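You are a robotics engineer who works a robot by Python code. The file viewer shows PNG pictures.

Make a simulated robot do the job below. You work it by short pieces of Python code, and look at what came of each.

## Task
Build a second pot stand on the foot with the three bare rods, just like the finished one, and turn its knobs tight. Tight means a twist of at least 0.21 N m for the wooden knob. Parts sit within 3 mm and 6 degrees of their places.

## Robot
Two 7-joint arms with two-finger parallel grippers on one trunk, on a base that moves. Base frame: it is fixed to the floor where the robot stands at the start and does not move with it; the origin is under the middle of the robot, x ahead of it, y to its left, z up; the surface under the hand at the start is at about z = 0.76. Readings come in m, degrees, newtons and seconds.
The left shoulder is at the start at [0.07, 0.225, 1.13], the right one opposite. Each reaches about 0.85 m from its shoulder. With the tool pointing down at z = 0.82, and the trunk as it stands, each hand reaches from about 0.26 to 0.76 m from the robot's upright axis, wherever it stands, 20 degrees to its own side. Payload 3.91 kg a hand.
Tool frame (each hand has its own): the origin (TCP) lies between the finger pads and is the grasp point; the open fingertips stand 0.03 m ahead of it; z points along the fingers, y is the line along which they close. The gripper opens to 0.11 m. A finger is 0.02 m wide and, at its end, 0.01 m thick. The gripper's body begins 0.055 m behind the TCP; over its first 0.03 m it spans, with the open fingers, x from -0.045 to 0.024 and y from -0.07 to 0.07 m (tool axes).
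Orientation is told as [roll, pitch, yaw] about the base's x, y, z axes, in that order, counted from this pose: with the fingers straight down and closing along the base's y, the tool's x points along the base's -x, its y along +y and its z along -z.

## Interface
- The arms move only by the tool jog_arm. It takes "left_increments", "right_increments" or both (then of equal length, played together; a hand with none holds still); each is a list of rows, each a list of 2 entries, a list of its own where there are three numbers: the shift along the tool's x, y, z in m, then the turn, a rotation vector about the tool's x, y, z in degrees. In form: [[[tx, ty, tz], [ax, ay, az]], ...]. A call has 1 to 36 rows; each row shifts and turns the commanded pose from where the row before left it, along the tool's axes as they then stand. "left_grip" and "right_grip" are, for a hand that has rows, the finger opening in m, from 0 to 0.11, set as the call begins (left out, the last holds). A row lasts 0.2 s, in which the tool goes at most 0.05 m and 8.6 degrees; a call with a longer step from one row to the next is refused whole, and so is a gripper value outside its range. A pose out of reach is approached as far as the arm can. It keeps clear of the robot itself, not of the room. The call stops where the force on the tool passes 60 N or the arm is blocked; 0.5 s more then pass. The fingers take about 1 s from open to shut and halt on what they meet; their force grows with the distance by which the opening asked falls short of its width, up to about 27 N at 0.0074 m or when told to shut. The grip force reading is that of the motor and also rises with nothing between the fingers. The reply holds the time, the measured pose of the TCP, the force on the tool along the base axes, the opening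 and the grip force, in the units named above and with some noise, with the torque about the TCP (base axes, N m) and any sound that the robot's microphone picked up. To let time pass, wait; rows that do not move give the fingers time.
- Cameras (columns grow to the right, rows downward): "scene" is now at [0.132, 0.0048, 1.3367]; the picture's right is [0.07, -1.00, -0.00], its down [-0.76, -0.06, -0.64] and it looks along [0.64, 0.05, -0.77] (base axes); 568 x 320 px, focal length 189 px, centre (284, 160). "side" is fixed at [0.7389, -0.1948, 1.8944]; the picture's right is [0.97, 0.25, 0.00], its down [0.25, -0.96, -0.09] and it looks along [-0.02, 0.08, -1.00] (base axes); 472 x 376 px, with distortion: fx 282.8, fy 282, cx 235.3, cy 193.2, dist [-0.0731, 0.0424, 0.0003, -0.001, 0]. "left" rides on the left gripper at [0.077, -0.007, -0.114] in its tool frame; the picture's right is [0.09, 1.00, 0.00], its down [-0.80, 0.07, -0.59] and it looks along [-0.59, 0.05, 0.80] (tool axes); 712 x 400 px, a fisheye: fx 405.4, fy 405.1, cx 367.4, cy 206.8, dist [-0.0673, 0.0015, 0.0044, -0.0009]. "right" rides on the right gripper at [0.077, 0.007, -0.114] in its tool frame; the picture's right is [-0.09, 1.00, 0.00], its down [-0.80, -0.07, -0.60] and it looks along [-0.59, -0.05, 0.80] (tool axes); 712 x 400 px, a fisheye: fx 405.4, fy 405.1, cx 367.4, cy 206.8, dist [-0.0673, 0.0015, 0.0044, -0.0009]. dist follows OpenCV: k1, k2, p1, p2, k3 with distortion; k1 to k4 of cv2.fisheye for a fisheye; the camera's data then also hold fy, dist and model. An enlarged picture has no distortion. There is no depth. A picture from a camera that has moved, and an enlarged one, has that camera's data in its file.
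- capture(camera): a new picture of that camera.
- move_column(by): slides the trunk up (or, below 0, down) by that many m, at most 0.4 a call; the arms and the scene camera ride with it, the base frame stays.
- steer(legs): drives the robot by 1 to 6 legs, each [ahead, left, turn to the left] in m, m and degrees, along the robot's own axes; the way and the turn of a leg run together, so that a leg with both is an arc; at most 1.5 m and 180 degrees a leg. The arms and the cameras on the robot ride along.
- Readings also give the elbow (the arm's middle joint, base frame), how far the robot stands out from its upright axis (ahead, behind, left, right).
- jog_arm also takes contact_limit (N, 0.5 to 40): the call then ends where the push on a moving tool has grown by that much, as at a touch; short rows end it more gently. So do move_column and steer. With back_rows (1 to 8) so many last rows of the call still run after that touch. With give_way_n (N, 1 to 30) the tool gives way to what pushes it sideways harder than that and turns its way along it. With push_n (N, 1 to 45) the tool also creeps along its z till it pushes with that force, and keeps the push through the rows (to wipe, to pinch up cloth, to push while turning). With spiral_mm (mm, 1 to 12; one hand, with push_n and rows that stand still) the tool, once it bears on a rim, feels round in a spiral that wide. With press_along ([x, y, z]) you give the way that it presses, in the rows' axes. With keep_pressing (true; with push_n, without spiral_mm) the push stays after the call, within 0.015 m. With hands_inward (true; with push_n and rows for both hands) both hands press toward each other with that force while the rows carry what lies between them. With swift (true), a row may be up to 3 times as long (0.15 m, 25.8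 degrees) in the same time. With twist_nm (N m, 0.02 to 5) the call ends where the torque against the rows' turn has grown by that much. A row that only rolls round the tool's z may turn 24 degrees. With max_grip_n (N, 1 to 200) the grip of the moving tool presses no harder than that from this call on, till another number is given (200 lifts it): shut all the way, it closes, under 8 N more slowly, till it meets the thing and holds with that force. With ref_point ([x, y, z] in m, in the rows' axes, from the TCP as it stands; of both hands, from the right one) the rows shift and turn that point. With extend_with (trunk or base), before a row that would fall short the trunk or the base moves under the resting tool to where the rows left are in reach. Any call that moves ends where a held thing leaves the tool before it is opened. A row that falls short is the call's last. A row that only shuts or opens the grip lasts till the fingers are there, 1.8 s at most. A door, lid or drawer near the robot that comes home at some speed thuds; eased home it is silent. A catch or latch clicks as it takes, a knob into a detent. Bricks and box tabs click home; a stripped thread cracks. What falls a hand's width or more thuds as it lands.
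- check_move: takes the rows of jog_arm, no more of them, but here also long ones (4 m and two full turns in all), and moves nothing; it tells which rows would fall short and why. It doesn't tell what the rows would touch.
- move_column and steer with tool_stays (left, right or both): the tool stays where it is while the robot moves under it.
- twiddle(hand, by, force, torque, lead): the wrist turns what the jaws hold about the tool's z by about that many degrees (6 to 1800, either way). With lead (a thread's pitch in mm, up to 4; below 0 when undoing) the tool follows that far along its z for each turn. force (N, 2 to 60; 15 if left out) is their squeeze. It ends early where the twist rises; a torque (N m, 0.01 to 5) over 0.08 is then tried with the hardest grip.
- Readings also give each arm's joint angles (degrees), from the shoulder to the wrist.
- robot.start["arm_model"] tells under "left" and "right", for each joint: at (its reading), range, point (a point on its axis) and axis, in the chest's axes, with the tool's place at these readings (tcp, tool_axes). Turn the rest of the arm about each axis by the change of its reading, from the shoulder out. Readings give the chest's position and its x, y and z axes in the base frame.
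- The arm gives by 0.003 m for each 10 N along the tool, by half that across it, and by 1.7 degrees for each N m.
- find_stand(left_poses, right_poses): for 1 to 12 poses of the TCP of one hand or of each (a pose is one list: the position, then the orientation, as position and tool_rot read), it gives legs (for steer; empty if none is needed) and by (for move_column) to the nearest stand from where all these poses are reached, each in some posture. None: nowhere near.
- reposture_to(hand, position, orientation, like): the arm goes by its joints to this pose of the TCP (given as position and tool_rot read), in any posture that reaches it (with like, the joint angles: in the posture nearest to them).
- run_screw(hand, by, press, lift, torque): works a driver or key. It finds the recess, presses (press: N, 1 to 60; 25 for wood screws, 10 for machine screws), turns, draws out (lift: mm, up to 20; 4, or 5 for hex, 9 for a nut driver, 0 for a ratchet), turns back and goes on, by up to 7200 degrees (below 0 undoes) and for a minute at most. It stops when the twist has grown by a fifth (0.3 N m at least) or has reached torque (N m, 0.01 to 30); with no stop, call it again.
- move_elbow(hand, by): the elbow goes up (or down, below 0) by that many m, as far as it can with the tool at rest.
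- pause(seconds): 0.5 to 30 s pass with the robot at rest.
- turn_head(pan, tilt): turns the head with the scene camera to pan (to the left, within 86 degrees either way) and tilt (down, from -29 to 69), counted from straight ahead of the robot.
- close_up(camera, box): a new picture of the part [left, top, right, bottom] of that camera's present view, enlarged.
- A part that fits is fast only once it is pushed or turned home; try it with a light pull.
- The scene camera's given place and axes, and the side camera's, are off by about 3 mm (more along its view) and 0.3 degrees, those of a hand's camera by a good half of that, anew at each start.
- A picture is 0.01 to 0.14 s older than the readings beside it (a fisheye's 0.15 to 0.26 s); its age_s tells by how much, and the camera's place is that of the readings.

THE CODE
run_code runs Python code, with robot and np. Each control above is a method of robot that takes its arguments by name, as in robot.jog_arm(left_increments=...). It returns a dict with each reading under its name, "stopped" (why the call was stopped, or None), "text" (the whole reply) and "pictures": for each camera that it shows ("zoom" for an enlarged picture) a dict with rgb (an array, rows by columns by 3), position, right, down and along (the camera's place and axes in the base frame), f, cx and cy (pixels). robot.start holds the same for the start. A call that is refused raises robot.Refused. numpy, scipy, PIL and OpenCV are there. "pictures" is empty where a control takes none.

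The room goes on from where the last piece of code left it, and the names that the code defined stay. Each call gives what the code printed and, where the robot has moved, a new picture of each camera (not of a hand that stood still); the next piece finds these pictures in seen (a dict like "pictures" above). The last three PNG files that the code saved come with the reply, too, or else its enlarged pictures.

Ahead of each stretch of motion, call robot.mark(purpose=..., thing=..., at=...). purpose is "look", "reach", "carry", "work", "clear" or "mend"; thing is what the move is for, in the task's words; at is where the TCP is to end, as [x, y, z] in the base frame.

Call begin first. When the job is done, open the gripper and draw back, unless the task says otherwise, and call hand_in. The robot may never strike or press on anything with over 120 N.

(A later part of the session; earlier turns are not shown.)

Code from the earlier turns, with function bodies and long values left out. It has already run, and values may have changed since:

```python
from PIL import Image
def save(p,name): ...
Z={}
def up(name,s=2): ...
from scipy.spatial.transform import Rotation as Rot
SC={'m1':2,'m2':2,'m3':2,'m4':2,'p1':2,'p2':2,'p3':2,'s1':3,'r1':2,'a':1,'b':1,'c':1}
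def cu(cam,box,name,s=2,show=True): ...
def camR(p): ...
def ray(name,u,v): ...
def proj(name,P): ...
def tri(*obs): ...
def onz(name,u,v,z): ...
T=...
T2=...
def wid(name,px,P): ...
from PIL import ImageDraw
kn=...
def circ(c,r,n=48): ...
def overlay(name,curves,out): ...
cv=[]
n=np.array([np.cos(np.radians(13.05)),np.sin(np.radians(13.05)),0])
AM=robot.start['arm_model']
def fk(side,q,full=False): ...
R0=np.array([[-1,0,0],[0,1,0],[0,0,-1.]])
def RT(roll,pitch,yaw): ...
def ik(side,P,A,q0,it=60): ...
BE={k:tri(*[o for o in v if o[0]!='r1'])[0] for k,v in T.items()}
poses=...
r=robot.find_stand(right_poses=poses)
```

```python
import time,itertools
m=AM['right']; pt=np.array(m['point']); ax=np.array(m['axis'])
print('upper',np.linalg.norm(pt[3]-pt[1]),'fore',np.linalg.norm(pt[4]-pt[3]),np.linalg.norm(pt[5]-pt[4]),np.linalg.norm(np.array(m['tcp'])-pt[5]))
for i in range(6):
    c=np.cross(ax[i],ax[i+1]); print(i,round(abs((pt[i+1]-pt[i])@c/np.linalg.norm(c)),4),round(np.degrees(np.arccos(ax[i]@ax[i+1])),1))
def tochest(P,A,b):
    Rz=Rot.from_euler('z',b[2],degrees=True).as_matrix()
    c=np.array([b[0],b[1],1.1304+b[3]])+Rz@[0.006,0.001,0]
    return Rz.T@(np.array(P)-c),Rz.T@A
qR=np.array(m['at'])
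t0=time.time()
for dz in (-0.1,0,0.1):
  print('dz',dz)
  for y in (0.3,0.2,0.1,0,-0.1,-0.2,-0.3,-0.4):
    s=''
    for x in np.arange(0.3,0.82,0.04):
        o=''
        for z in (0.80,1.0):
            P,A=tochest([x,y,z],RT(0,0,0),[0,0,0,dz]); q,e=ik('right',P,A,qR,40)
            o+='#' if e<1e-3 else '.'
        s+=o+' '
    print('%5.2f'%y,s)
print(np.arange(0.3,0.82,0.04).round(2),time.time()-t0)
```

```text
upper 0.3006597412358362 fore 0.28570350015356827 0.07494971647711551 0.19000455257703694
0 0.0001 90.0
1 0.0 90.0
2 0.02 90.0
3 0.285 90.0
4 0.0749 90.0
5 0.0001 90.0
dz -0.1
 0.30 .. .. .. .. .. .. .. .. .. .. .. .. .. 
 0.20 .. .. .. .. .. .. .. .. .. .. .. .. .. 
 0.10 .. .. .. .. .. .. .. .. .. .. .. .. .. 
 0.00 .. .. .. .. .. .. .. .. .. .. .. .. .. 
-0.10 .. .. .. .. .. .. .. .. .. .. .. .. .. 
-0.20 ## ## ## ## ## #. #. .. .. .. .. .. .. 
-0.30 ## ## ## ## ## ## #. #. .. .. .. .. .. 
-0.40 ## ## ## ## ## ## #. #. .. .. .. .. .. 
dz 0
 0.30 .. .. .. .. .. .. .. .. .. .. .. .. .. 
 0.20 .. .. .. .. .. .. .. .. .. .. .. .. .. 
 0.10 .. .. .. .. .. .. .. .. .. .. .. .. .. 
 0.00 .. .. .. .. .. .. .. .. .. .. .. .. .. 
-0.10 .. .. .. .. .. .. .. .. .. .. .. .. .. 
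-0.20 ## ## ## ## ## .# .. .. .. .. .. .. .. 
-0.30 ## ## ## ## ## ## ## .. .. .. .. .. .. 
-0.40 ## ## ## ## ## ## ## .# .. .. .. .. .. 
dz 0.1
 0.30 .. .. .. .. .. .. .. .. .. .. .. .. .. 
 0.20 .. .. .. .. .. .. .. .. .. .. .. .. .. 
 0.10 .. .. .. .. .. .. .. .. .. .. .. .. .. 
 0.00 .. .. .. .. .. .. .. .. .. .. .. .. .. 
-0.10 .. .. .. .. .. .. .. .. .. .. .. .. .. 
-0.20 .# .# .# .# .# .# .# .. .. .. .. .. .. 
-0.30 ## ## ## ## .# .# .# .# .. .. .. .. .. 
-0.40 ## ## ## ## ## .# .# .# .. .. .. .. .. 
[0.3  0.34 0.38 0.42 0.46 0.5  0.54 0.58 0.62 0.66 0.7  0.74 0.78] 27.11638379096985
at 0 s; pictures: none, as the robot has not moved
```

```python
def rodb(a,th):
    K=np.array([[0,-a[2],a[1]],[a[2],0,-a[0]],[-a[1],a[0],0]])
    return np.eye(3)+np.sin(th)[:,None,None]*K+(1-np.cos(th))[:,None,None]*(K@K)
def fkb(side,Q):
    m=AM[side]; N=len(Q); R=np.tile(np.eye(3),(N,1,1)); t=np.zeros((N,3)); pts=[];axs=[]
    for i in range(7):
        a=np.array(m['axis'][i]); a=a/np.linalg.norm(a); p=np.array(m['point'][i])
        pts.append(R@p+t); axs.append(R@a)
        Ri=rodb(a,np.radians(Q[:,i]-m['at'][i]))
        t=np.einsum('nij,nj->ni',R,p-Ri@p)+t; R=R@Ri
    return R@np.array(m['tcp'])+t,R@np.array(m['tool_axes']).T,np.stack(pts,1),np.stack(axs,1)
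def ikb(side,P,A,Q0,it=60,marg=0,free7=False):
    lo,hi=np.array(AM[side]['range']).T; lo=lo+marg; hi=hi-marg
    if free7: lo[6]=-1e4; hi[6]=1e4
    Q=np.clip(np.array(Q0,float),lo,hi)
    for _ in range(it):
        p,a,pts,axs=fkb(side,Q)
        er=Rot.from_matrix(A@a.transpose(0,2,1)).as_rotvec()
        e=np.c_[P-p,0.3*er]
        J=np.concatenate([np.cross(axs,p[:,None]-pts),0.3*axs],2).transpose(0,2,1)
        free=np.ones(Q.shape,bool)
        for k in range(3):
            Jf=J*free[:,None,:]
            dq=np.einsum('nji,nj->ni',Jf,np.linalg.solve(Jf@Jf.transpose(0,2,1)+2e-4*np.eye(6),e[...,None])[...,0])
            free&=~(((Q>=hi-1e-6)&(dq>0))|((Q<=lo+1e-6)&(dq<0)))
        dq=np.degrees(dq); dq*=np.minimum(1,15/np.maximum(1e-9,np.abs(dq).max(1)))[:,None]; Q=np.clip(Q+dq,lo,hi)
    return Q,np.linalg.norm(e,axis=1),pts
rng=np.random.default_rng(0)
def sols(side,P,A,N=300,marg=0):
    lo,hi=np.array(AM[side]['range']).T
    Q,e,pts=ikb(side,np.tile(P,(N,1)),np.tile(A,(N,1,1)),rng.uniform(lo,hi,(N,7)),50,marg,True)
    ok=e<1e-3; Q=Q[ok]; Q[:,6]=(Q[:,6]+180)%360-180
    return Q,pts[ok]
t0=time.time()
for dz in (0,0.15):
  for P in ([.7,-.25,.8],[.45,-.1,.8],[.5,.15,1.0]):
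    Pc,Ac=tochest(P,RT(0,0,0),[0,0,0,dz]); Q,pts=sols('right',Pc,Ac)
    print(dz,P,len(Q))
    o=np.argsort(pts[:,3,2])
    for i in o[::max(1,len(o)//6)]: print('   ',Q[i].round(0),pts[i,3].round(2))
print(time.time()-t0)
def rows_to(p0,A0,p1,A1,n):
    rows=[]; rv=Rot.from_matrix(A0.T@A1).as_rotvec()/n; A=A0
    for i in range(n):
        rows.append([list(A.T@(np.array(p1)-p0)/n),list(np.degrees(rv))]); A=A@Rot.from_rotvec(rv).as_matrix()
    return rows
p0=np.array(robot.start['right_position']);A0=RT(*robot.start['right_tool_rot'])
for P in ([.7,-.25,.8],[.48,-.05,.8],[.5,.1,1.0]):
    print(P,robot.check_move(right_increments=rows_to(p0,A0,P,RT(0,0,0),10))['text'])
```

```text
0 [0.7, -0.25, 0.8] 77
    [ 59.   2.   1.  33.   0. -92.  -3.] [ 0.33 -0.24 -0.13]
    [ 60.   1.   0.  32.   9. -92. -10.] [ 0.33 -0.23 -0.13]
    [ 61.   0.  -0.  30.  20. -91. -20.] [ 0.34 -0.23 -0.13]
    [ 63.   5.   2.  26. -27. -89.  22.] [ 0.34 -0.25 -0.12]
    [ 69.  -2.   3.  16.  39. -84. -37.] [ 0.35 -0.21 -0.09]
    [ 75.   7.  -7.   5. -41. -77.  35.] [ 0.36 -0.26 -0.06]
    [ 76.  -2.   9.   4.  41. -76. -40.] [ 0.36 -0.22 -0.05]
0 [0.45, -0.1, 0.8] 74
    [ 83.  31. -93.  99. -84.  -7. 158.] [ 0.33 -0.36 -0.03]
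    [ 83.  31. -94.  99. -84.  -7. 158.] [ 0.33 -0.36 -0.03]
    [ 84.  31. -95.  99. -83.  -6. 158.] [ 0.33 -0.36 -0.03]
    [  88.   30. -101.  100.  -79.   -3.  160.] [ 0.33 -0.36 -0.01]
    [ 100.   27. -116.  102.  -68.    4.  164.] [ 0.34 -0.35  0.04]
    [ 112.   20. -132.  105.  -53.   12.  171.] [ 0.34 -0.31  0.1 ]
    [ 123.    9. -147.  107.  -34.   19. -180.] [ 0.33 -0.26  0.15]
0 [0.5, 0.15, 1.0] 0
0.15 [0.7, -0.25, 0.8] 0
0.15 [0.45, -0.1, 0.8] 154
    [  3.  -1. -18.  91.   0. -94.  18.] [ 0.1  -0.21 -0.3 ]
    [  5.   0. -25.  90.  27. -95.  -2.] [ 0.11 -0.22 -0.3 ]
    [ 12.  -1. -33.  81.  72. -96. -39.] [ 0.15 -0.21 -0.29]
    [ 15.  -1. -35.  78.  84. -98. -49.] [ 0.16 -0.21 -0.28]
    [ 45.  24. -66.  78. -82. -39. 132.] [ 0.27 -0.33 -0.19]
    [  69.   26. -102.   83.  -67.  -16.  146.] [ 0.32 -0.34 -0.1 ]
    [  96.    7. -147.   89.  -34.    7.  172.] [ 0.36 -0.25  0.02]
0.15 [0.5, 0.15, 1.0] 55
    [  92.  -23. -101.   41.  -84.   10.  154.] [ 0.33 -0.09  0.01]
    [  92.  -23. -101.   41.  -84.   10.  154.] [ 0.33 -0.09  0.01]
    [  93.  -23. -101.   41.  -84.   11.  154.] [ 0.33 -0.09  0.01]
    [  94.  -23. -104.   42.  -82.   14.  156.] [ 0.33 -0.09  0.02]
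    [  94.  -23. -105.   42.  -82.   15.  156.] [ 0.33 -0.09  0.02]
    [  94.  -23. -105.   43.  -81.   15.  156.] [ 0.33 -0.09  0.02]
    [  96.  -23. -108.   44.  -79.   19.  158.] [ 0.33 -0.09  0.02]
3.2129123210906982
[0.7, -0.25, 0.8] right hand would fall short: row 6, 7, 8, 9, 10 (row 6: joint 1, 2, 5 at its end (1 is at the shoulder); short by 0.018 m and 0.0 degrees; another posture of the arm reaches the last pose; with extend_with the robot looks for a place from which the rows are in reach)
[0.48, -0.05, 0.8] right hand would fall short: row 7, 8, 9, 10 (row 7: joint 1, 2 at its end (1 is at the shoulder); short by 0.021 m and 0.0 degrees; another posture of the arm reaches the last pose; with extend_with the robot looks for a place from which the rows are in reach)
[0.5, 0.1, 1.0] right hand would fall short: row 3, 4, 5, 6, 7, 8, 9, 10 (row 3: joint 2, 5 at its end (1 is at the shoulder); short by 0.011 m and 0.0 degrees; the last pose is in reach with the trunk moved by 0.25 m; with extend_with the robot looks for a place from which the rows are in reach)
at 0 s; pictures: scene, side
```

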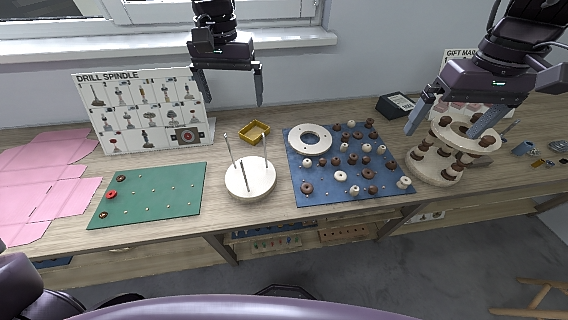

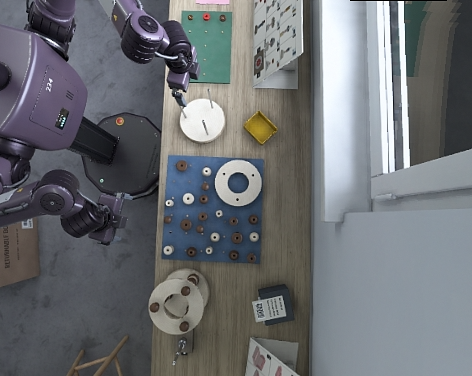

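```python
t0=time.time()
xs=np.arange(0.1,0.76,0.04); ys=np.arange(0.2,-0.75,-0.06)
G=np.array([[x,y] for y in ys for x in xs])
seedsA=[[100,25,-116,90,-68,4,164],[123,9,-140,100,-40,19,180],[100,0,-110,45,-70,15,156],[120,60,-130,90,-70,20,120]]
seedsB=[[5,0,-10,90,0,-94,0],[55,2,1,40,0,-92,0],[20,20,30,70,-20,-92,0]]
seedsC=[[-14,140,34,105,-80,51,133],[-40,120,40,60,-70,20,133]]
def reach(zr,seeds,marg):
    ok=np.zeros(len(G),bool)
    for s in seeds:
        Q,e,_=ikb('right',np.c_[G,np.full(len(G),zr)],np.tile(R0,(len(G),1,1)),np.tile(s,(len(G),1)),40,marg,True)
        ok|=e<1e-3
    return ok.reshape(len(ys),len(xs))
zs=(-0.53,-0.43,-0.33,-0.23,-0.13)
M={z:(reach(z,seedsA,4),reach(z,seedsB,4),reach(z,seedsC,4)) for z in zs}
for f in range(3):
    print('family','ABC'[f],zs)
    for i,y in enumerate(ys):
        print('%5.2f '%y+' | '.join(''.join('#' if v else '.' for v in M[z][f][i]) for z in zs))
print(xs.round(2),time.time()-t0)
```

```text
family A (-0.53, -0.43, -0.33, -0.23, -0.13)
 0.20 ######........... | ................. | ................. | ................. | .................
 0.14 #########........ | ...######........ | ...#######....... | ...#######....... | ##########.......
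 0.08 ###########...... | .##########...... | .###########..... | .###########..... | ############.....
 0.02 ###########...... | #############.... | #############.... | .#############... | #############....
-0.04 ############..... | #############.... | ..############... | ....##########... | ....##########...
-0.10 #############.... | ##############... | ....##########... | .....#########... | .....#########...
-0.16 #############.... | .#############... | .....##########.. | ......#########.. | ......########...
-0.22 #############.... | ..############... | .....##########.. | ......#########.. | ......########...
-0.28 #############.... | ..############... | .....##########.. | ......#########.. | .......#######...
-0.34 #############.... | ##############... | ....##########... | .......#######... | .........#####...
-0.40 #############.... | ##############... | ..############... | ........######... | ...........#.....
-0.46 ############..... | #############.... | ##############... | ..###....####.... | .................
-0.52 ###########...... | ############..... | #############.... | .####....####.... | ..##.............
-0.58 ##########....... | ############..... | ############..... | #####....###..... | .###.............
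-0.64 #########........ | ##########....... | ###########...... | #####....#....... | ###..............
-0.70 #######.......... | #########........ | #########........ | #######.......... | ##...............
family B (-0.53, -0.43, -0.33, -0.23, -0.13)
 0.20 ######........... | ######........... | ................. | ................. | .................
 0.14 #########........ | #########........ | ................. | ................. | .................
 0.08 ###########...... | ############..... | ..........#...... | ................. | .................
 0.02 ############..... | ##############... | ...........####.. | .............##.. | .................
-0.04 #############.... | ##############... | ...........####.. | ..............##. | ..............#..
-0.10 #############.... | ###############.. | ............####. | ..............##. | ...............#.
-0.16 ##############... | .##############.. | ............####. | ...............#. | .................
-0.22 ##############... | ..#############.. | ............####. | ...............#. | ...............#.
-0.28 ##############... | .##############.. | ............####. | ...............#. | ...............#.
-0.34 ##############... | .##############.. | ............####. | ..............##. | ...............#.
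-0.40 #############.... | ##############... | ............###.. | ..............##. | ..............##.
-0.46 #############.... | ##############... | ...........####.. | .............##.. | ..............#..
-0.52 ############..... | #############.... | ..........####... | .............#... | .............#...
-0.58 ###########...... | ############..... | .........####.... | ............##... | ............##...
-0.64 #########........ | ###########...... | .......#####..... | ...........#..... | ...........#.....
-0.70 #######.......... | #########........ | ....#######...... | .........##...... | .........##......
family C (-0.53, -0.43, -0.33, -0.23, -0.13)
 0.20 ................. | ................. | ................. | ................. | .................
 0.14 ................. | ................. | ................. | ................. | .................
 0.08 ................. | ................. | ................. | ................. | .................
 0.02 ................. | ................. | ................. | ................. | .................
-0.04 ................. | #................ | ................. | ................. | .................
-0.10 #................ | ##............... | ................. | ................. | .....#...........
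-0.16 ###.............. | .##.............. | ................. | ......###........ | ......###........
-0.22 ####............. | ..##............. | .....####........ | ......#####...... | ......####.......
-0.28 ####............. | .##.............. | .....######...... | ......######..... | ......#####......
-0.34 #####............ | ########......... | ....#######...... | .....#######..... | .....#######.....
-0.40 ######........... | ########......... | ..##########..... | ....#########.... | ....########.....
-0.46 ######........... | ########......... | ############..... | ..##########..... | ..##########.....
-0.52 ######........... | ########......... | ###########...... | .###########..... | ..##########.....
-0.58 #######.......... | ########......... | ###########...... | ############..... | .##########......
-0.64 #######.......... | #######.......... | ##########....... | ###########...... | ############.....
-0.70 #######.......... | #######.......... | ########......... | ##########....... | ###########......
[0.1  0.14 0.18 0.22 0.26 0.3  0.34 0.38 0.42 0.46 0.5  0.54 0.58 0.62
 0.66 0.7  0.74] 16.36998414993286
at 0 s; pictures: none, as the robot has not moved
```

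```python
from scipy.interpolate import RegularGridInterpolator as RGI
t0=time.time()
xs=np.arange(0.12,0.72,0.035); ys=np.arange(-0.62,0.2,0.045); zs=np.array([-0.54,-0.49,-0.44,-0.39,-0.34,-0.28,-0.22,-0.16])
G=np.array([[x,y,z] for x in xs for y in ys for z in zs])
MG=np.full(len(G),-8.0)
lo,hi=np.array(AM['right']['range']).T
for s in [[100,25,-116,90,-68,4,164],[100,0,-125,45,-55,5,156]]:
    Q=np.tile(np.array(s,float),(len(G),1)); act=np.arange(len(G))
    for mg in (-4,0,3,6,9,12,16,20):
        Qa,e,_=ikb('right',G[act],np.tile(R0,(len(act),1,1)),Q[act],35 if mg<0 else 12,mg,True)
        Q[act]=Qa; act=act[e<1.5e-3]; MG[act]=np.maximum(MG[act],mg)
print(time.time()-t0)
F=RGI((xs,ys,zs),MG.reshape(len(xs),len(ys),len(zs)),bounds_error=False,fill_value=-10)
tt=np.array([-n[1],n[0],0])
names=[k for k in BE if k[:-1] in('disc','ball','spool','bar','cone','knob')]
TG=[[BE[k][0],BE[k][1],z] for k in names for z in (0.80,0.86)]+[[.715,-.06,.81],[.715,-.06,.9]]
ROD={'N':np.array([.444,.1443]),'L':np.array([.5371,.2112]),'R':np.array([.5484,.0976])}
TG+=[[*ROD[k],z] for k in ROD for z in (0.9,1.02)]+[[.55,-.05,.98]]
TG=np.array(TG)
res=[]
for side in (1,-1):
  for bn in (0.04,0.06,0.08,0.10,0.115):
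    for bt in np.arange(-0.6,0.1,0.025):
        for h in np.arange(-30,80,4):
            Rz=Rot.from_euler('z',h,degrees=True).as_matrix(); b=bn*n+bt*tt
            L=(TG-b)@Rz-[0.006,0,1.1304]; L[:,1]*=side
            for dz in (0.06,0.09,0.12,0.15,0.18):
                v=F(L-[0,0,dz]); res.append((v.min(),np.sort(v)[:8].mean(),side,bn,bt,h,dz,b[0],b[1]))
res=np.array(res)
np.set_printoptions(suppress=True,linewidth=200)
for side in (1,-1):
    rr=res[res[:,2]==side]; print(rr[np.argsort(-(rr[:,0]+0.5*rr[:,1]))[:12]].round(3))
print(time.time()-t0)
```

```text
10.464747428894043
[[13.535 17.528  1.     0.08  -0.15  38.     0.18   0.112 -0.128]
 [12.894 17.016  1.     0.1   -0.1   34.     0.18   0.12  -0.075]
 [13.025 16.749  1.     0.115 -0.075 30.     0.18   0.129 -0.047]
 [12.46  17.044  1.     0.1   -0.125 34.     0.18   0.126 -0.099]
 [12.379 17.138  1.     0.115 -0.1   30.     0.18   0.135 -0.071]
 [12.637 16.551  1.     0.1   -0.15  34.     0.18   0.131 -0.124]
 [12.598 16.606  1.     0.08  -0.175 38.     0.18   0.117 -0.152]
 [12.219 17.219  1.     0.08  -0.175 42.     0.18   0.117 -0.152]
 [12.558 15.931  1.     0.1   -0.125 30.     0.18   0.126 -0.099]
 [12.132 16.658  1.     0.06  -0.15  38.     0.15   0.092 -0.133]
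 [12.805 14.943  1.     0.08  -0.125 30.     0.15   0.106 -0.104]
 [12.24  16.02   1.     0.08  -0.15  34.     0.18   0.112 -0.128]]
[[  7.401  10.321  -1.      0.115  -0.375 -10.      0.12    0.197  -0.339]
 [  5.885  11.713  -1.      0.115  -0.375 -10.      0.15    0.197  -0.339]
 [  5.09   10.403  -1.      0.115  -0.4    -6.      0.12    0.202  -0.364]
 [  4.901  10.576  -1.      0.115  -0.35  -14.      0.15    0.191  -0.315]
 [  2.786  11.818  -1.      0.115  -0.4    -6.      0.15    0.202  -0.364]
 [  4.214   7.509  -1.      0.1    -0.35  -14.      0.09    0.176  -0.318]
 [  3.401   9.017  -1.      0.115  -0.35  -14.      0.12    0.191  -0.315]
 [  3.745   7.585  -1.      0.1    -0.375 -10.      0.09    0.182  -0.343]
 [  2.7     7.969  -1.      0.115  -0.4    -6.      0.09    0.202  -0.364]
 [  2.727   7.606  -1.      0.115  -0.375 -10.      0.09    0.197  -0.339]
 [  2.862   6.999  -1.      0.08   -0.325 -18.      0.09    0.151  -0.299]
 [  0.354  10.401  -1.      0.115  -0.35  -14.      0.18    0.191  -0.315]]
23.954243421554565
at 0 s; pictures: none, as the robot has not moved
```

```python
MAT=0.767
RAD={'disc':.0225,'ball':.0187,'spool':.017,'bar':.0145,'cone':.020,'knob':.015,'wdis':.0225,'dbal':.0187,'wspoo':.017}
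HT={'disc':.014,'ball':.032,'spool':.036,'bar':.036,'cone':.024,'knob':.028,'wdis':.014,'dbal':.032,'wspoo':.036}
pegs=[onz('s1',u,v,0.773) for u,v in [(351,140),(500,147),(647,152),(342,298),(490,304),(639,310),(332,458),(321,620),(471,626),(310,783),(461,790),(613,798),(451,957),(603,963),(827,682),(820,826),(813,972)]]
RINGC=np.array([.7155,-.0603])
def rectd(q,hx,y0,y1):
    dx=max(abs(q[0])-hx,0); a=abs(q[1]); dy=max(y0-a,a-y1,0); return np.hypot(dx,dy)
def clear(k,yaw,gone,extra=0.006):
    c=BE[k][:2]; r=RAD[k[:-1]]; A=RT(0,0,yaw)[:2,:2]; y0=r-0.002; y1=r+extra+0.012
    best=(1,None)
    for j in BE:
        if j==k or j in gone or j[:-1] not in RAD: continue
        best=min(best,(rectd(A.T@(BE[j][:2]-c),.01,y0,y1)-RAD[j[:-1]],j))
    best=min(best,(rectd(A.T@(RINGC-c),.01,y0,y1)-.0915,'ring'))
    if k[:-1] in('disc','cone'):
        for i,p in enumerate(pegs): best=min(best,(rectd(A.T@(p[:2]-c),.01,y0,y1-0.002)-.0035,'peg%d'%i))
    return best
order=['discA','discB','discC','ballA','ballB','ballC','spoolA','spoolB','spoolC','barA','barB','barC','coneA','coneB','coneC','knobA','knobB','knobC']
yaws=range(70,250,15)
print('       ',' '.join('%4d'%y for y in yaws))
for i,k in enumerate(order):
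    print('%-7s'%k,' '.join('%4.0f'%(clear(k,y,order[:i])[0]*1000) for y in yaws))
def base_q(P,A,b,side='right',seed=None,marg=8):
    Pc,Ac=tochest(P,A,b)
    Q,e,pts=ikb(side,Pc[None],Ac[None],np.array([seed or [100,25,-116,90,-68,4,60]],float),60,marg,True)
    return Q[0].round(0),round(e[0],4),pts[0,3].round(2)
B=[0.112,-0.10,35,0.17]
for k in order: print(k,*base_q([*BE[k][:2],.81],RT(0,0,125),B))
for k in ROD: print(k,*base_q([*ROD[k],1.0],RT(0,0,125),B))
```

```text
70   85  100  115  130  145  160  175  190  205  220  235
discA     -1   -4   -4   -4   -2    6   12   18   23   17   11    6
discB      2    3    1    5   14   11    3   -4   -4   -4    0    8
discC     13    7    6    7    7   13    8    7    7    7    9   12
ballA      3    4    3    5   10   17   10    7    8    7    9    5
ballB     15   14   14   20   12    5    3    4    3    8   17   14
ballC     24   33   37   37   31   23   14    9   10   10   10   16
spoolA    22   15   13   14   13    6   -0    1    0    1    7   16
spoolB    14   14   13   18   22   26   24   23   24   23   18   13
spoolC    13   12   13   12   15   22   31   36   39   34   27   18
barA      26   20   18   19   18   18   18   17   18   17   19   25
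barB      31   31   29   22   18   16   18   17   17   20   26   31
barC      22   17   17   18   16   19   25   33   39   40   37   29
coneA     -3   -4   -4   -4    0    7   13   18   18   13    8    3
coneB      3    3    3    6   15   22   27   33   30   25   19   11
coneC     28   33   42   51   55   47   38   31   27   25   26   25
knobA     74   74   66   61   58   59   59   59   62   66   65   68
knobB     74   79   86   84   76   70   66   65   66   65   67   71
knobC      8    5    4    5    4    5   -2   -3   -2   -4   -0    8
discA [  80.   38. -128.  110.  -50.  -21.   66.] 0.0 [ 0.31 -0.4  -0.05]
discB [  87.   84. -139.  112.  -41.  -17.   20.] 0.0 [ 0.11 -0.52 -0.02]
discC [  85.   60. -136.   68.  -42.   14.   15.] 0.0 [ 0.23 -0.48 -0.03]
ballA [  83.   42. -127.   96.  -49.   -9.   53.] 0.0 [ 0.3  -0.41 -0.04]
ballB [  90.   74. -139.   89.  -42.    1.   16.] 0.0 [ 0.16 -0.51 -0.01]
ballC [  78.   47. -135.   45.  -42.   28.   14.] 0.0 [ 0.27 -0.43 -0.06]
spoolA [  89.   71. -137.  102.  -43.   -9.   28.] 0.0 [ 0.18 -0.5  -0.02]
spoolB [  86.   57. -134.   76.  -43.    8.   23.] 0.0 [ 0.24 -0.47 -0.02]
spoolC [  75.   51. -137.   38.  -38.   35.    9.] 0.0 [ 0.26 -0.45 -0.07]
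barA [  81.   72. -139.  122.  -38.  -29.   38.] 0.0 [ 0.17 -0.5  -0.03]
barB [  88.   62. -134.   90.  -44.   -1.   28.] 0.0 [ 0.22 -0.48 -0.02]
barC [  91.   82. -139.   88.  -42.    1.    7.] 0.0 [ 0.12 -0.52 -0.01]
coneA [  91.   95. -139.   99.  -42.   -7.    2.] 0.0 [ 0.05 -0.52 -0.01]
coneB [  85.   65. -138.   64.  -39.   18.    9.] 0.0 [ 0.2  -0.49 -0.03]
coneC [  80.   44. -133.   51.  -44.   22.   20.] 0.0 [ 0.29 -0.42 -0.05]
knobA [  80.   88. -139.  122.  -36.  -27.   20.] 0.0 [ 0.09 -0.52 -0.02]
knobB [  90.   79. -139.  102.  -42.   -9.   19.] 0.0 [ 0.14 -0.52 -0.01]
knobC [  85.   52. -131.  100.  -46.  -10.   46.] 0.0 [ 0.26 -0.45 -0.03]
N [  98.   11. -106.  100.  -75.    6.   88.] 0.0 [ 0.36 -0.26  0.04]
L [  98.    3. -111.   70.  -74.   14.   68.] 0.0 [ 0.36 -0.22  0.04]
R [ 101.   25. -111.   98.  -73.    8.   72.] 0.0 [ 0.34 -0.34  0.05]
at 0 s; pictures: none, as the robot has not moved
```

```python
robot.mark(purpose='reach',thing='first dark disc bead on the mat',at=[0.63,-0.12,1.29])
r=robot.move_column(by=0.17); print(r['stopped'],r['right_position'],r['chest position'])
th=np.radians(34); d=Rot.from_euler('z',-th/2).apply([0.122,-0.118,0])/(np.sin(th/2)/(th/2))
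r=robot.steer(legs=[[float(d[0]),float(d[1]),34.0]]); print(r['text']); LAST=r
```

```text
None [0.4316, -0.2792, 1.2878] [0.0048, -0.0017, 1.2963]
time: 5.3
left_position: [0.4629, 0.2868, 1.2882]
left_tool_rot: [0.0, 0.1, 33.9]
left_contact_force: [-0.1, -1.0, -0.2]
left_wrist_torque: [0.03, -0.01, 0.0]
left_finger_gap: 0.11
left_grip_force: 0.0
left_joint angles: [144.7, 18.2, -128.0, 83.1, -84.4, 51.9, 139.4]
left_elbow: [0.158, 0.272, 1.5267]
right_position: [0.6357, -0.1111, 1.287]
right_tool_rot: [0.2, 0.1, 33.8]
right_contact_force: [-0.6, 0.6, 0.3]
right_wrist_torque: [0.02, 0.02, 0.0]
right_finger_gap: 0.1101
right_grip_force: 0.0
right_joint angles: [-14.4, 143.8, 34.2, 104.7, -81.9, 51.7, 132.6]
right_elbow: [0.4641, -0.3644, 1.5359]
trunk travel left (down, up): [-0.793, 0.147]
robot x, y, heading: [0.1238, -0.1203, 33.7]
stands out: [0.561, 0.265, 0.382, 0.475]
chest position: [0.1282, -0.1181, 1.2978]
chest axes: [[0.8309, 0.5564, -0.0039], [-0.5564, 0.8309, 0.0009], [0.0038, 0.0014, 1.0]]
head pan, tilt: [4.2, 49.8]
at 5 s; pictures: scene, right, left, side
```

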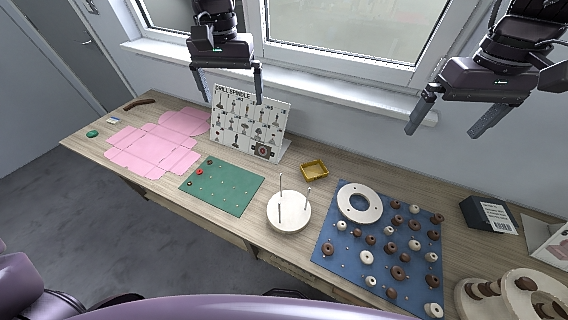

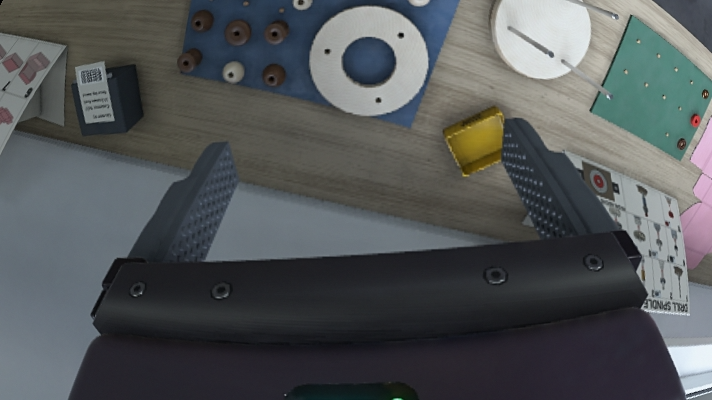

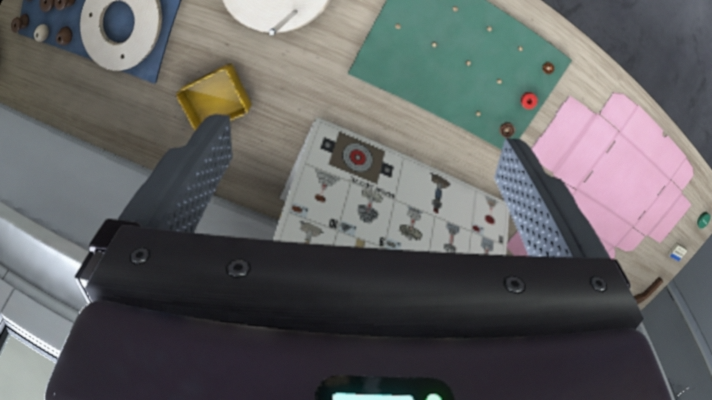

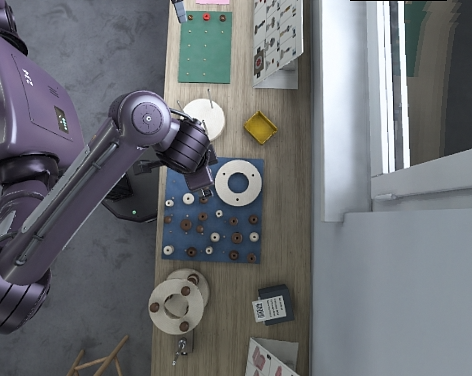

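```python
B=[0.1238,-0.1203,33.7,0.1674]
def pose(side,r=None):
    r=r or LAST; return np.array(r[side+'_position']),RT(*r[side+'_tool_rot'])
pl,Al=pose('left')
for P,o in [([.319,.342,1.0],(0,-44,-45)),([.30,.33,1.02],(0,-40,-40)),([.27,.29,1.02],(0,-40,-30))]:
    t=robot.check_move(left_increments=rows_to(pl,Al,P,RT(*o),14))['text']; print(P,o,t)
    print(base_q(P,RT(*o),B,'left',LAST['left_joint angles'],5))
print(base_q([.48,-.048,1.06],RT(0,0,190),B,marg=5),base_q([.5,-.07,1.08],RT(0,0,190),B,marg=5),base_q([.52,-.05,1.05],RT(0,0,190),B,marg=5))
cu('right',[170,0,470,140],'r2',2)
cu('right',[470,0,640,120],'r3',2)
cu('left',[0,0,340,100],'l2',2)
```

```text
[0.319, 0.342, 1.0] (0, -44, -45) every row is in reach
(array([ 121.,   84., -142.,  111.,  -41.,   30.,   42.]), np.float64(0.0), array([0.11, 0.52, 0.01]))
[0.3, 0.33, 1.02] (0, -40, -40) every row is in reach
(array([ 130.,   94., -142.,  119.,  -53.,   21.,   45.]), np.float64(0.0), array([ 0.07,  0.53, -0.02]))
[0.27, 0.29, 1.02] (0, -40, -30) every row is in reach
(array([ 133.,  114., -140.,  132.,  -64.,    8.,   50.]), np.float64(0.0), array([-0.  ,  0.5 , -0.09]))
(array([ 118.,   42., -113.,  134.,  -73.,   12.,   24.]), np.float64(0.0), array([ 0.28, -0.41,  0.1 ])) (array([ 122.,   49., -114.,  135.,  -76.,   15.,   18.]), np.float64(0.0), array([ 0.25, -0.44,  0.11])) (array([ 118.,   45., -118.,  128.,  -72.,   11.,   15.]), np.float64(0.0), array([ 0.27, -0.42,  0.1 ]))
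at 5 s; pictures: scene, side, r2.png, r3.png, l2.png
```

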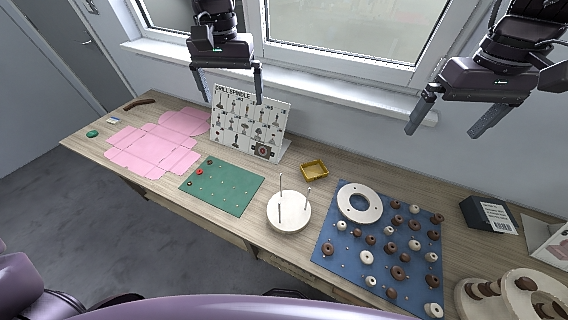

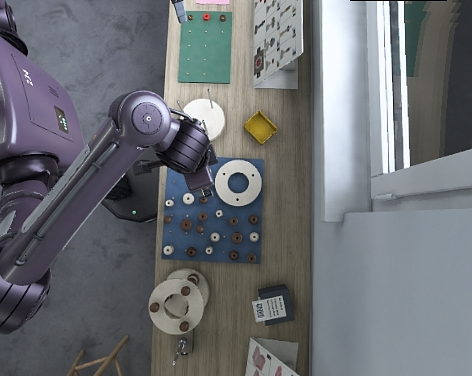

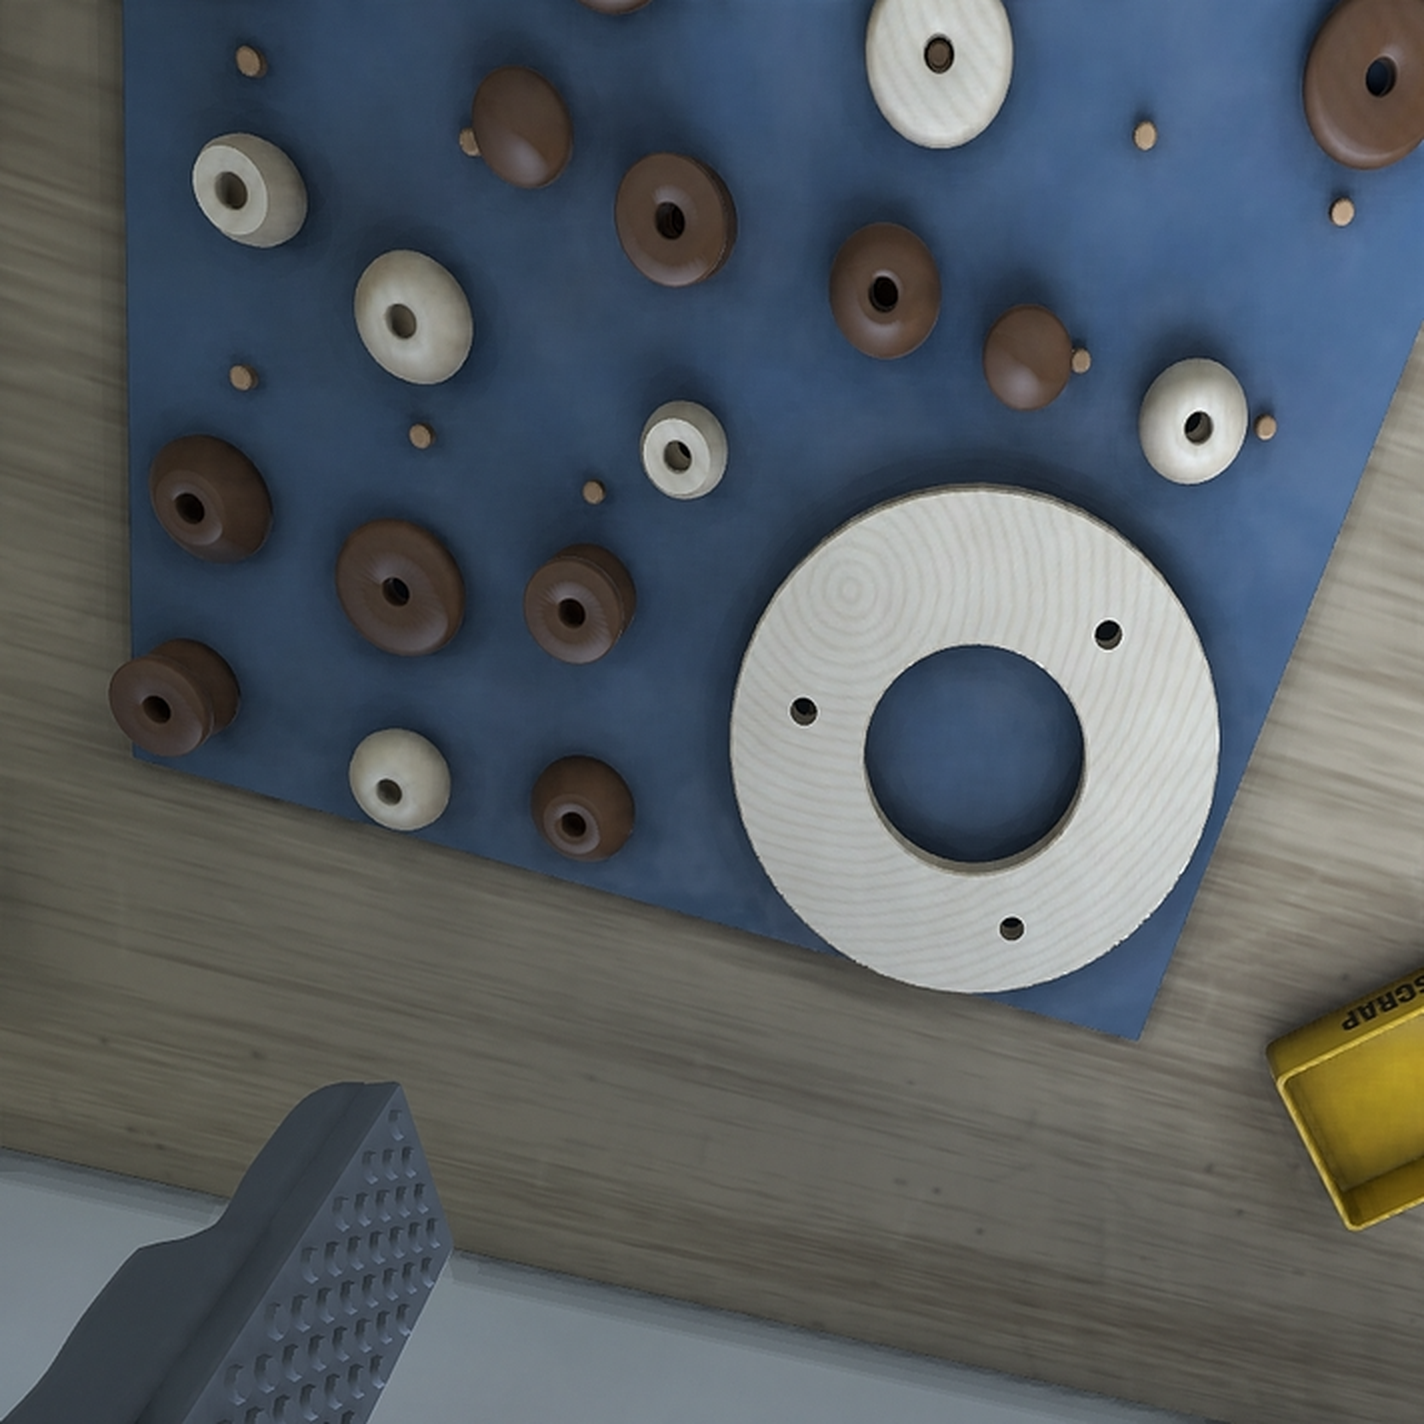

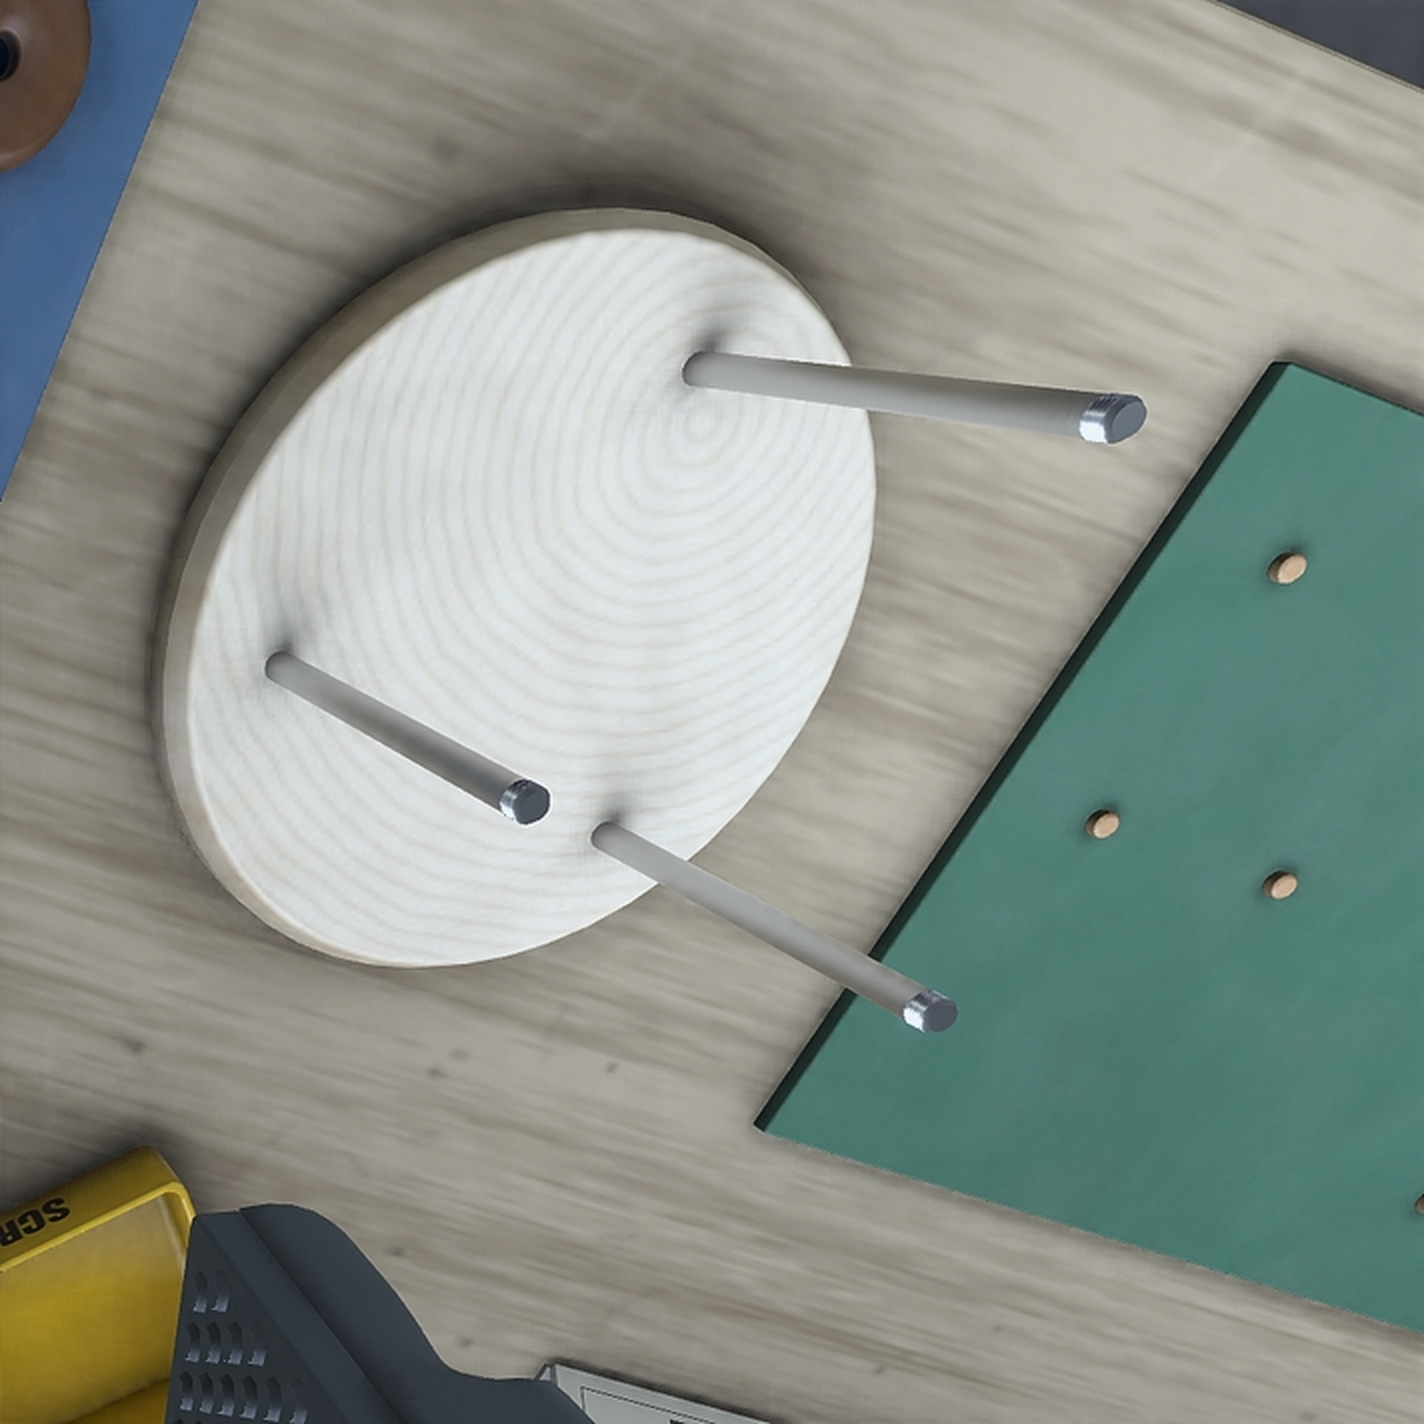

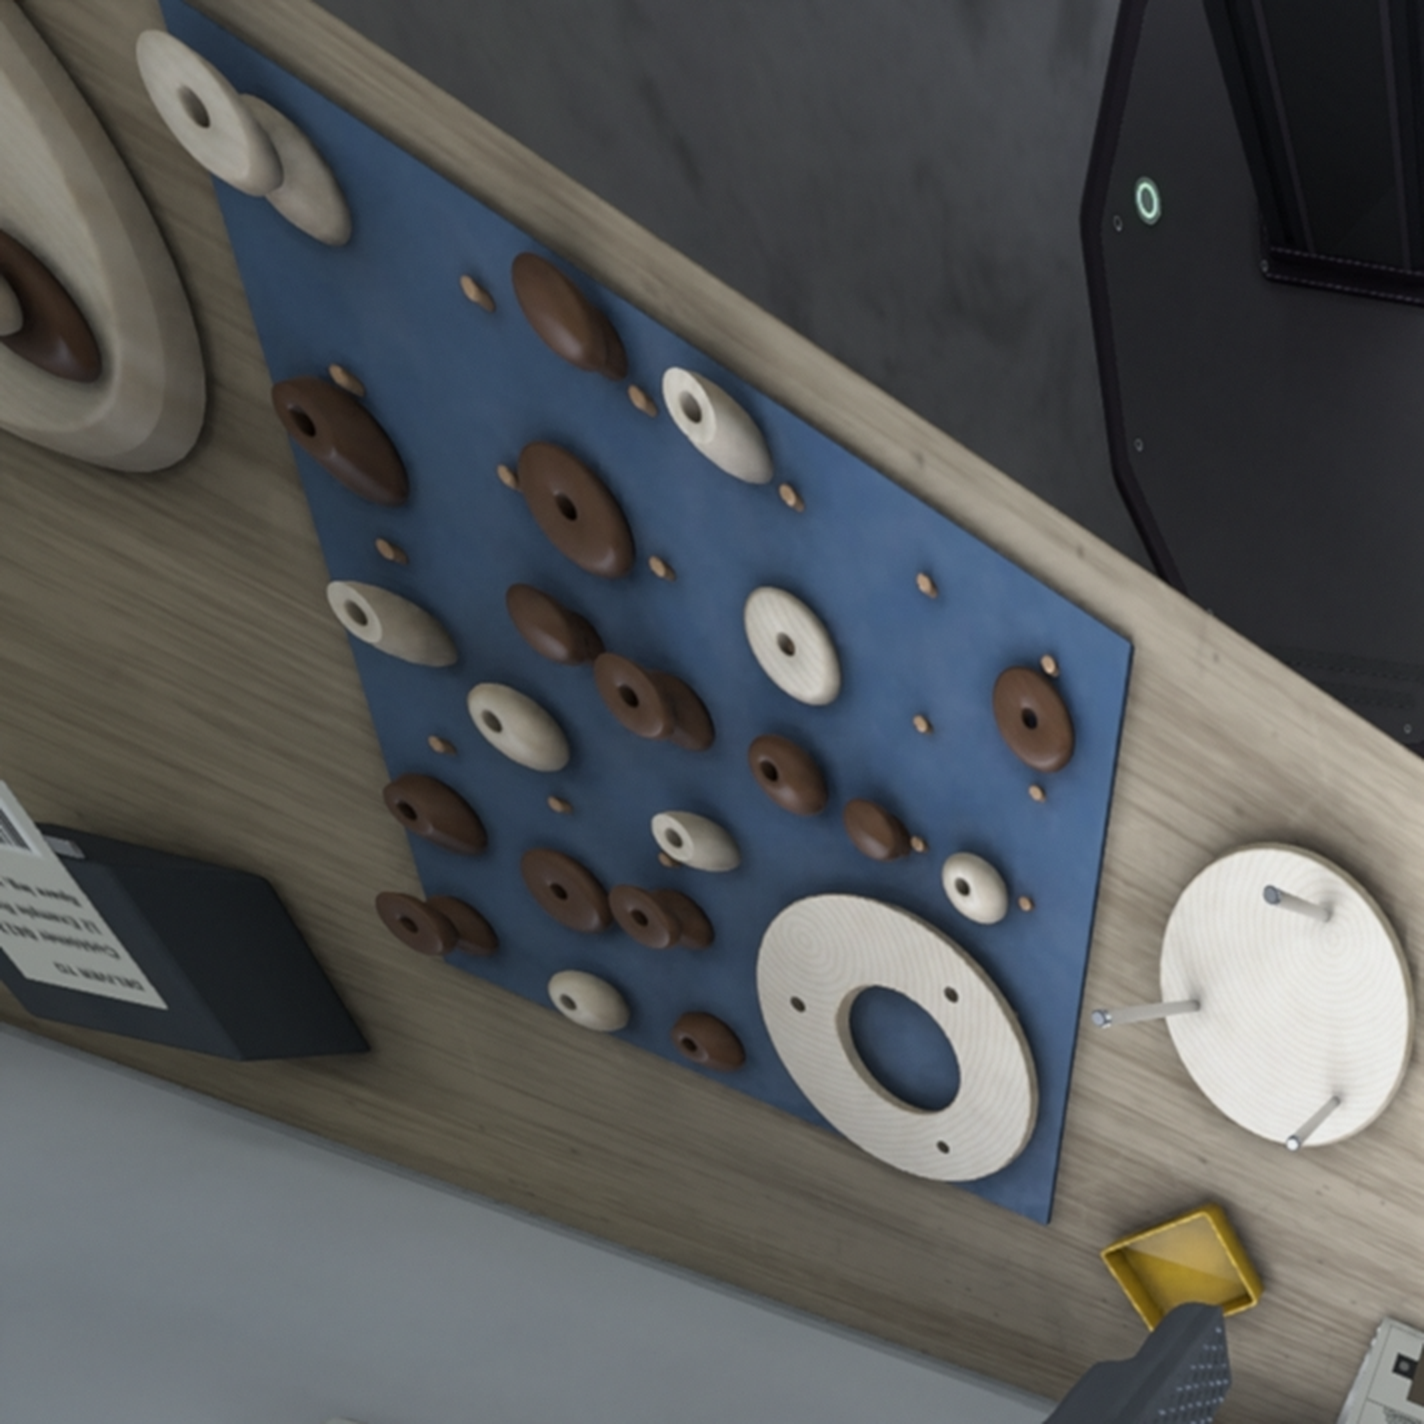

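```python
OBS=[]
for d in (T,T2):
    for k,v in d.items():
        for o in v:
            if (k,)+tuple(o) not in OBS: OBS.append((k,)+tuple(o))
for k,u,v in [('discA',1380,77),('wdisc',939,54),('barC',230,190),('spoolA',670,219),('dball',883,293),('ballB',401,320),('ballA',1198,426),('barB',677,455),('coneB',190,508),('discC',395,591),('spoolB',571,611),('spoolC',156,709),('ballC',389,791),('coneC',573,823),('ringh1',1108,634),('ringh2',803,710),('ringh3',1011,928)]: OBS.append((k,'r2',u,v))
for k,u,v in [('tipN',1128,418),('tipR',533,804),('tipL',941,1013),('rootN',701,370),('rootR',280,665),('rootL',605,835)]: OBS.append((k,'r3',u,v))
for k,u,v in [('wspool',194,106),('coneA',303,422),('barA',690,409),('discB',567,508),('barC',356,612),('wdisc',786,644),('spoolA',627,696),('ballB',491,721),('discA',1029,719),('dball',769,771),('coneB',407,806),('barB',674,839),('discC',558,890),('ballA',963,887),('spoolB',639,917),('spoolC',409,924),('ballC',568,1002),('coneC',689,1044),('ringh1',951,994),('ringh2',797,1004),('ringh3',943,1147),('tipN',1270,893),('tipR',1099,1019),('tipL',1293,1144)]: OBS.append((k,'l2',u,v))
robot.mark(purpose='reach',thing='first dark disc bead on the mat',at=[0.50,-0.05,1.05])
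r=robot.reposture_to(hand='right',position=[0.50,-0.05,1.05],orientation=[0,0,-170],like=[118,43,-116,130,-72,11,20]); print(r['text']); LAST=r
```

```text
time: 11.2
left_position: [0.4624, 0.2873, 1.2883]
left_tool_rot: [0.0, 0.1, 33.9]
left_contact_force: [-0.4, -1.0, 0.2]
left_wrist_torque: [-0.02, -0.04, 0.01]
left_finger_gap: 0.11
left_grip_force: 0.2
left_joint angles: [144.9, 18.1, -128.0, 82.9, -84.6, 52.1, 139.2]
left_elbow: [0.1612, 0.2702, 1.5249]
right_position: [0.4992, -0.0499, 1.0504]
right_tool_rot: [-0.1, -0.1, -169.9]
right_contact_force: [0.0, -0.2, 0.9]
right_wrist_torque: [0.01, 0.01, 0.01]
right_finger_gap: 0.1101
right_grip_force: 0.0
right_joint angles: [119.7, 43.1, -117.8, 132.6, -70.7, 11.0, 19.9]
right_elbow: [0.585, -0.3123, 1.4069]
trunk travel left (down, up): [-0.793, 0.147]
robot x, y, heading: [0.1238, -0.1204, 33.7]
stands out: [0.561, 0.265, 0.382, 0.493]
chest position: [0.1279, -0.1158, 1.2962]
chest axes: [[0.8309, 0.5565, -0.004], [-0.5565, 0.8309, 0.0004], [0.0035, 0.0019, 1.0]]
head pan, tilt: [4.2, 49.8]
at 11 s; pictures: scene, right, side
```

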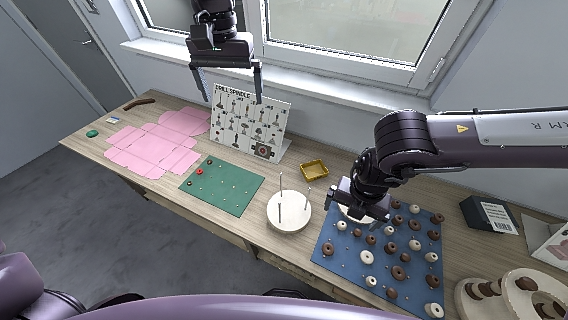

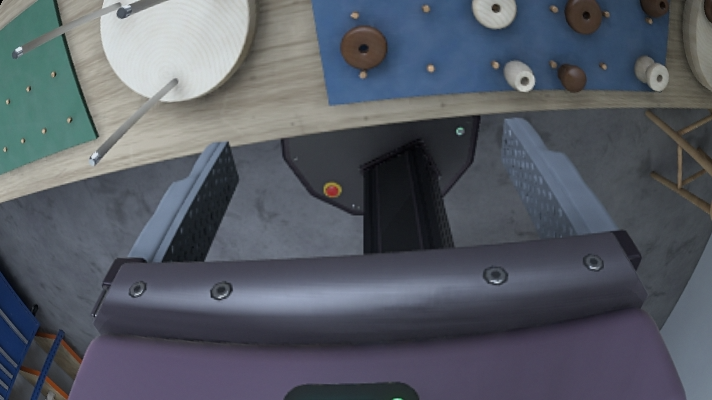

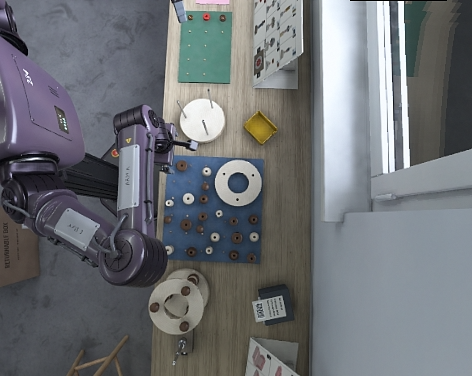

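```python
cu('right',[0,0,220,175],'r4',2)
cu('right',[320,0,690,115],'r5',2)
cu('side',[170,80,235,150],'s3',3)
```

```text
at 11 s; pictures: r4.png, r5.png, s3.png
```

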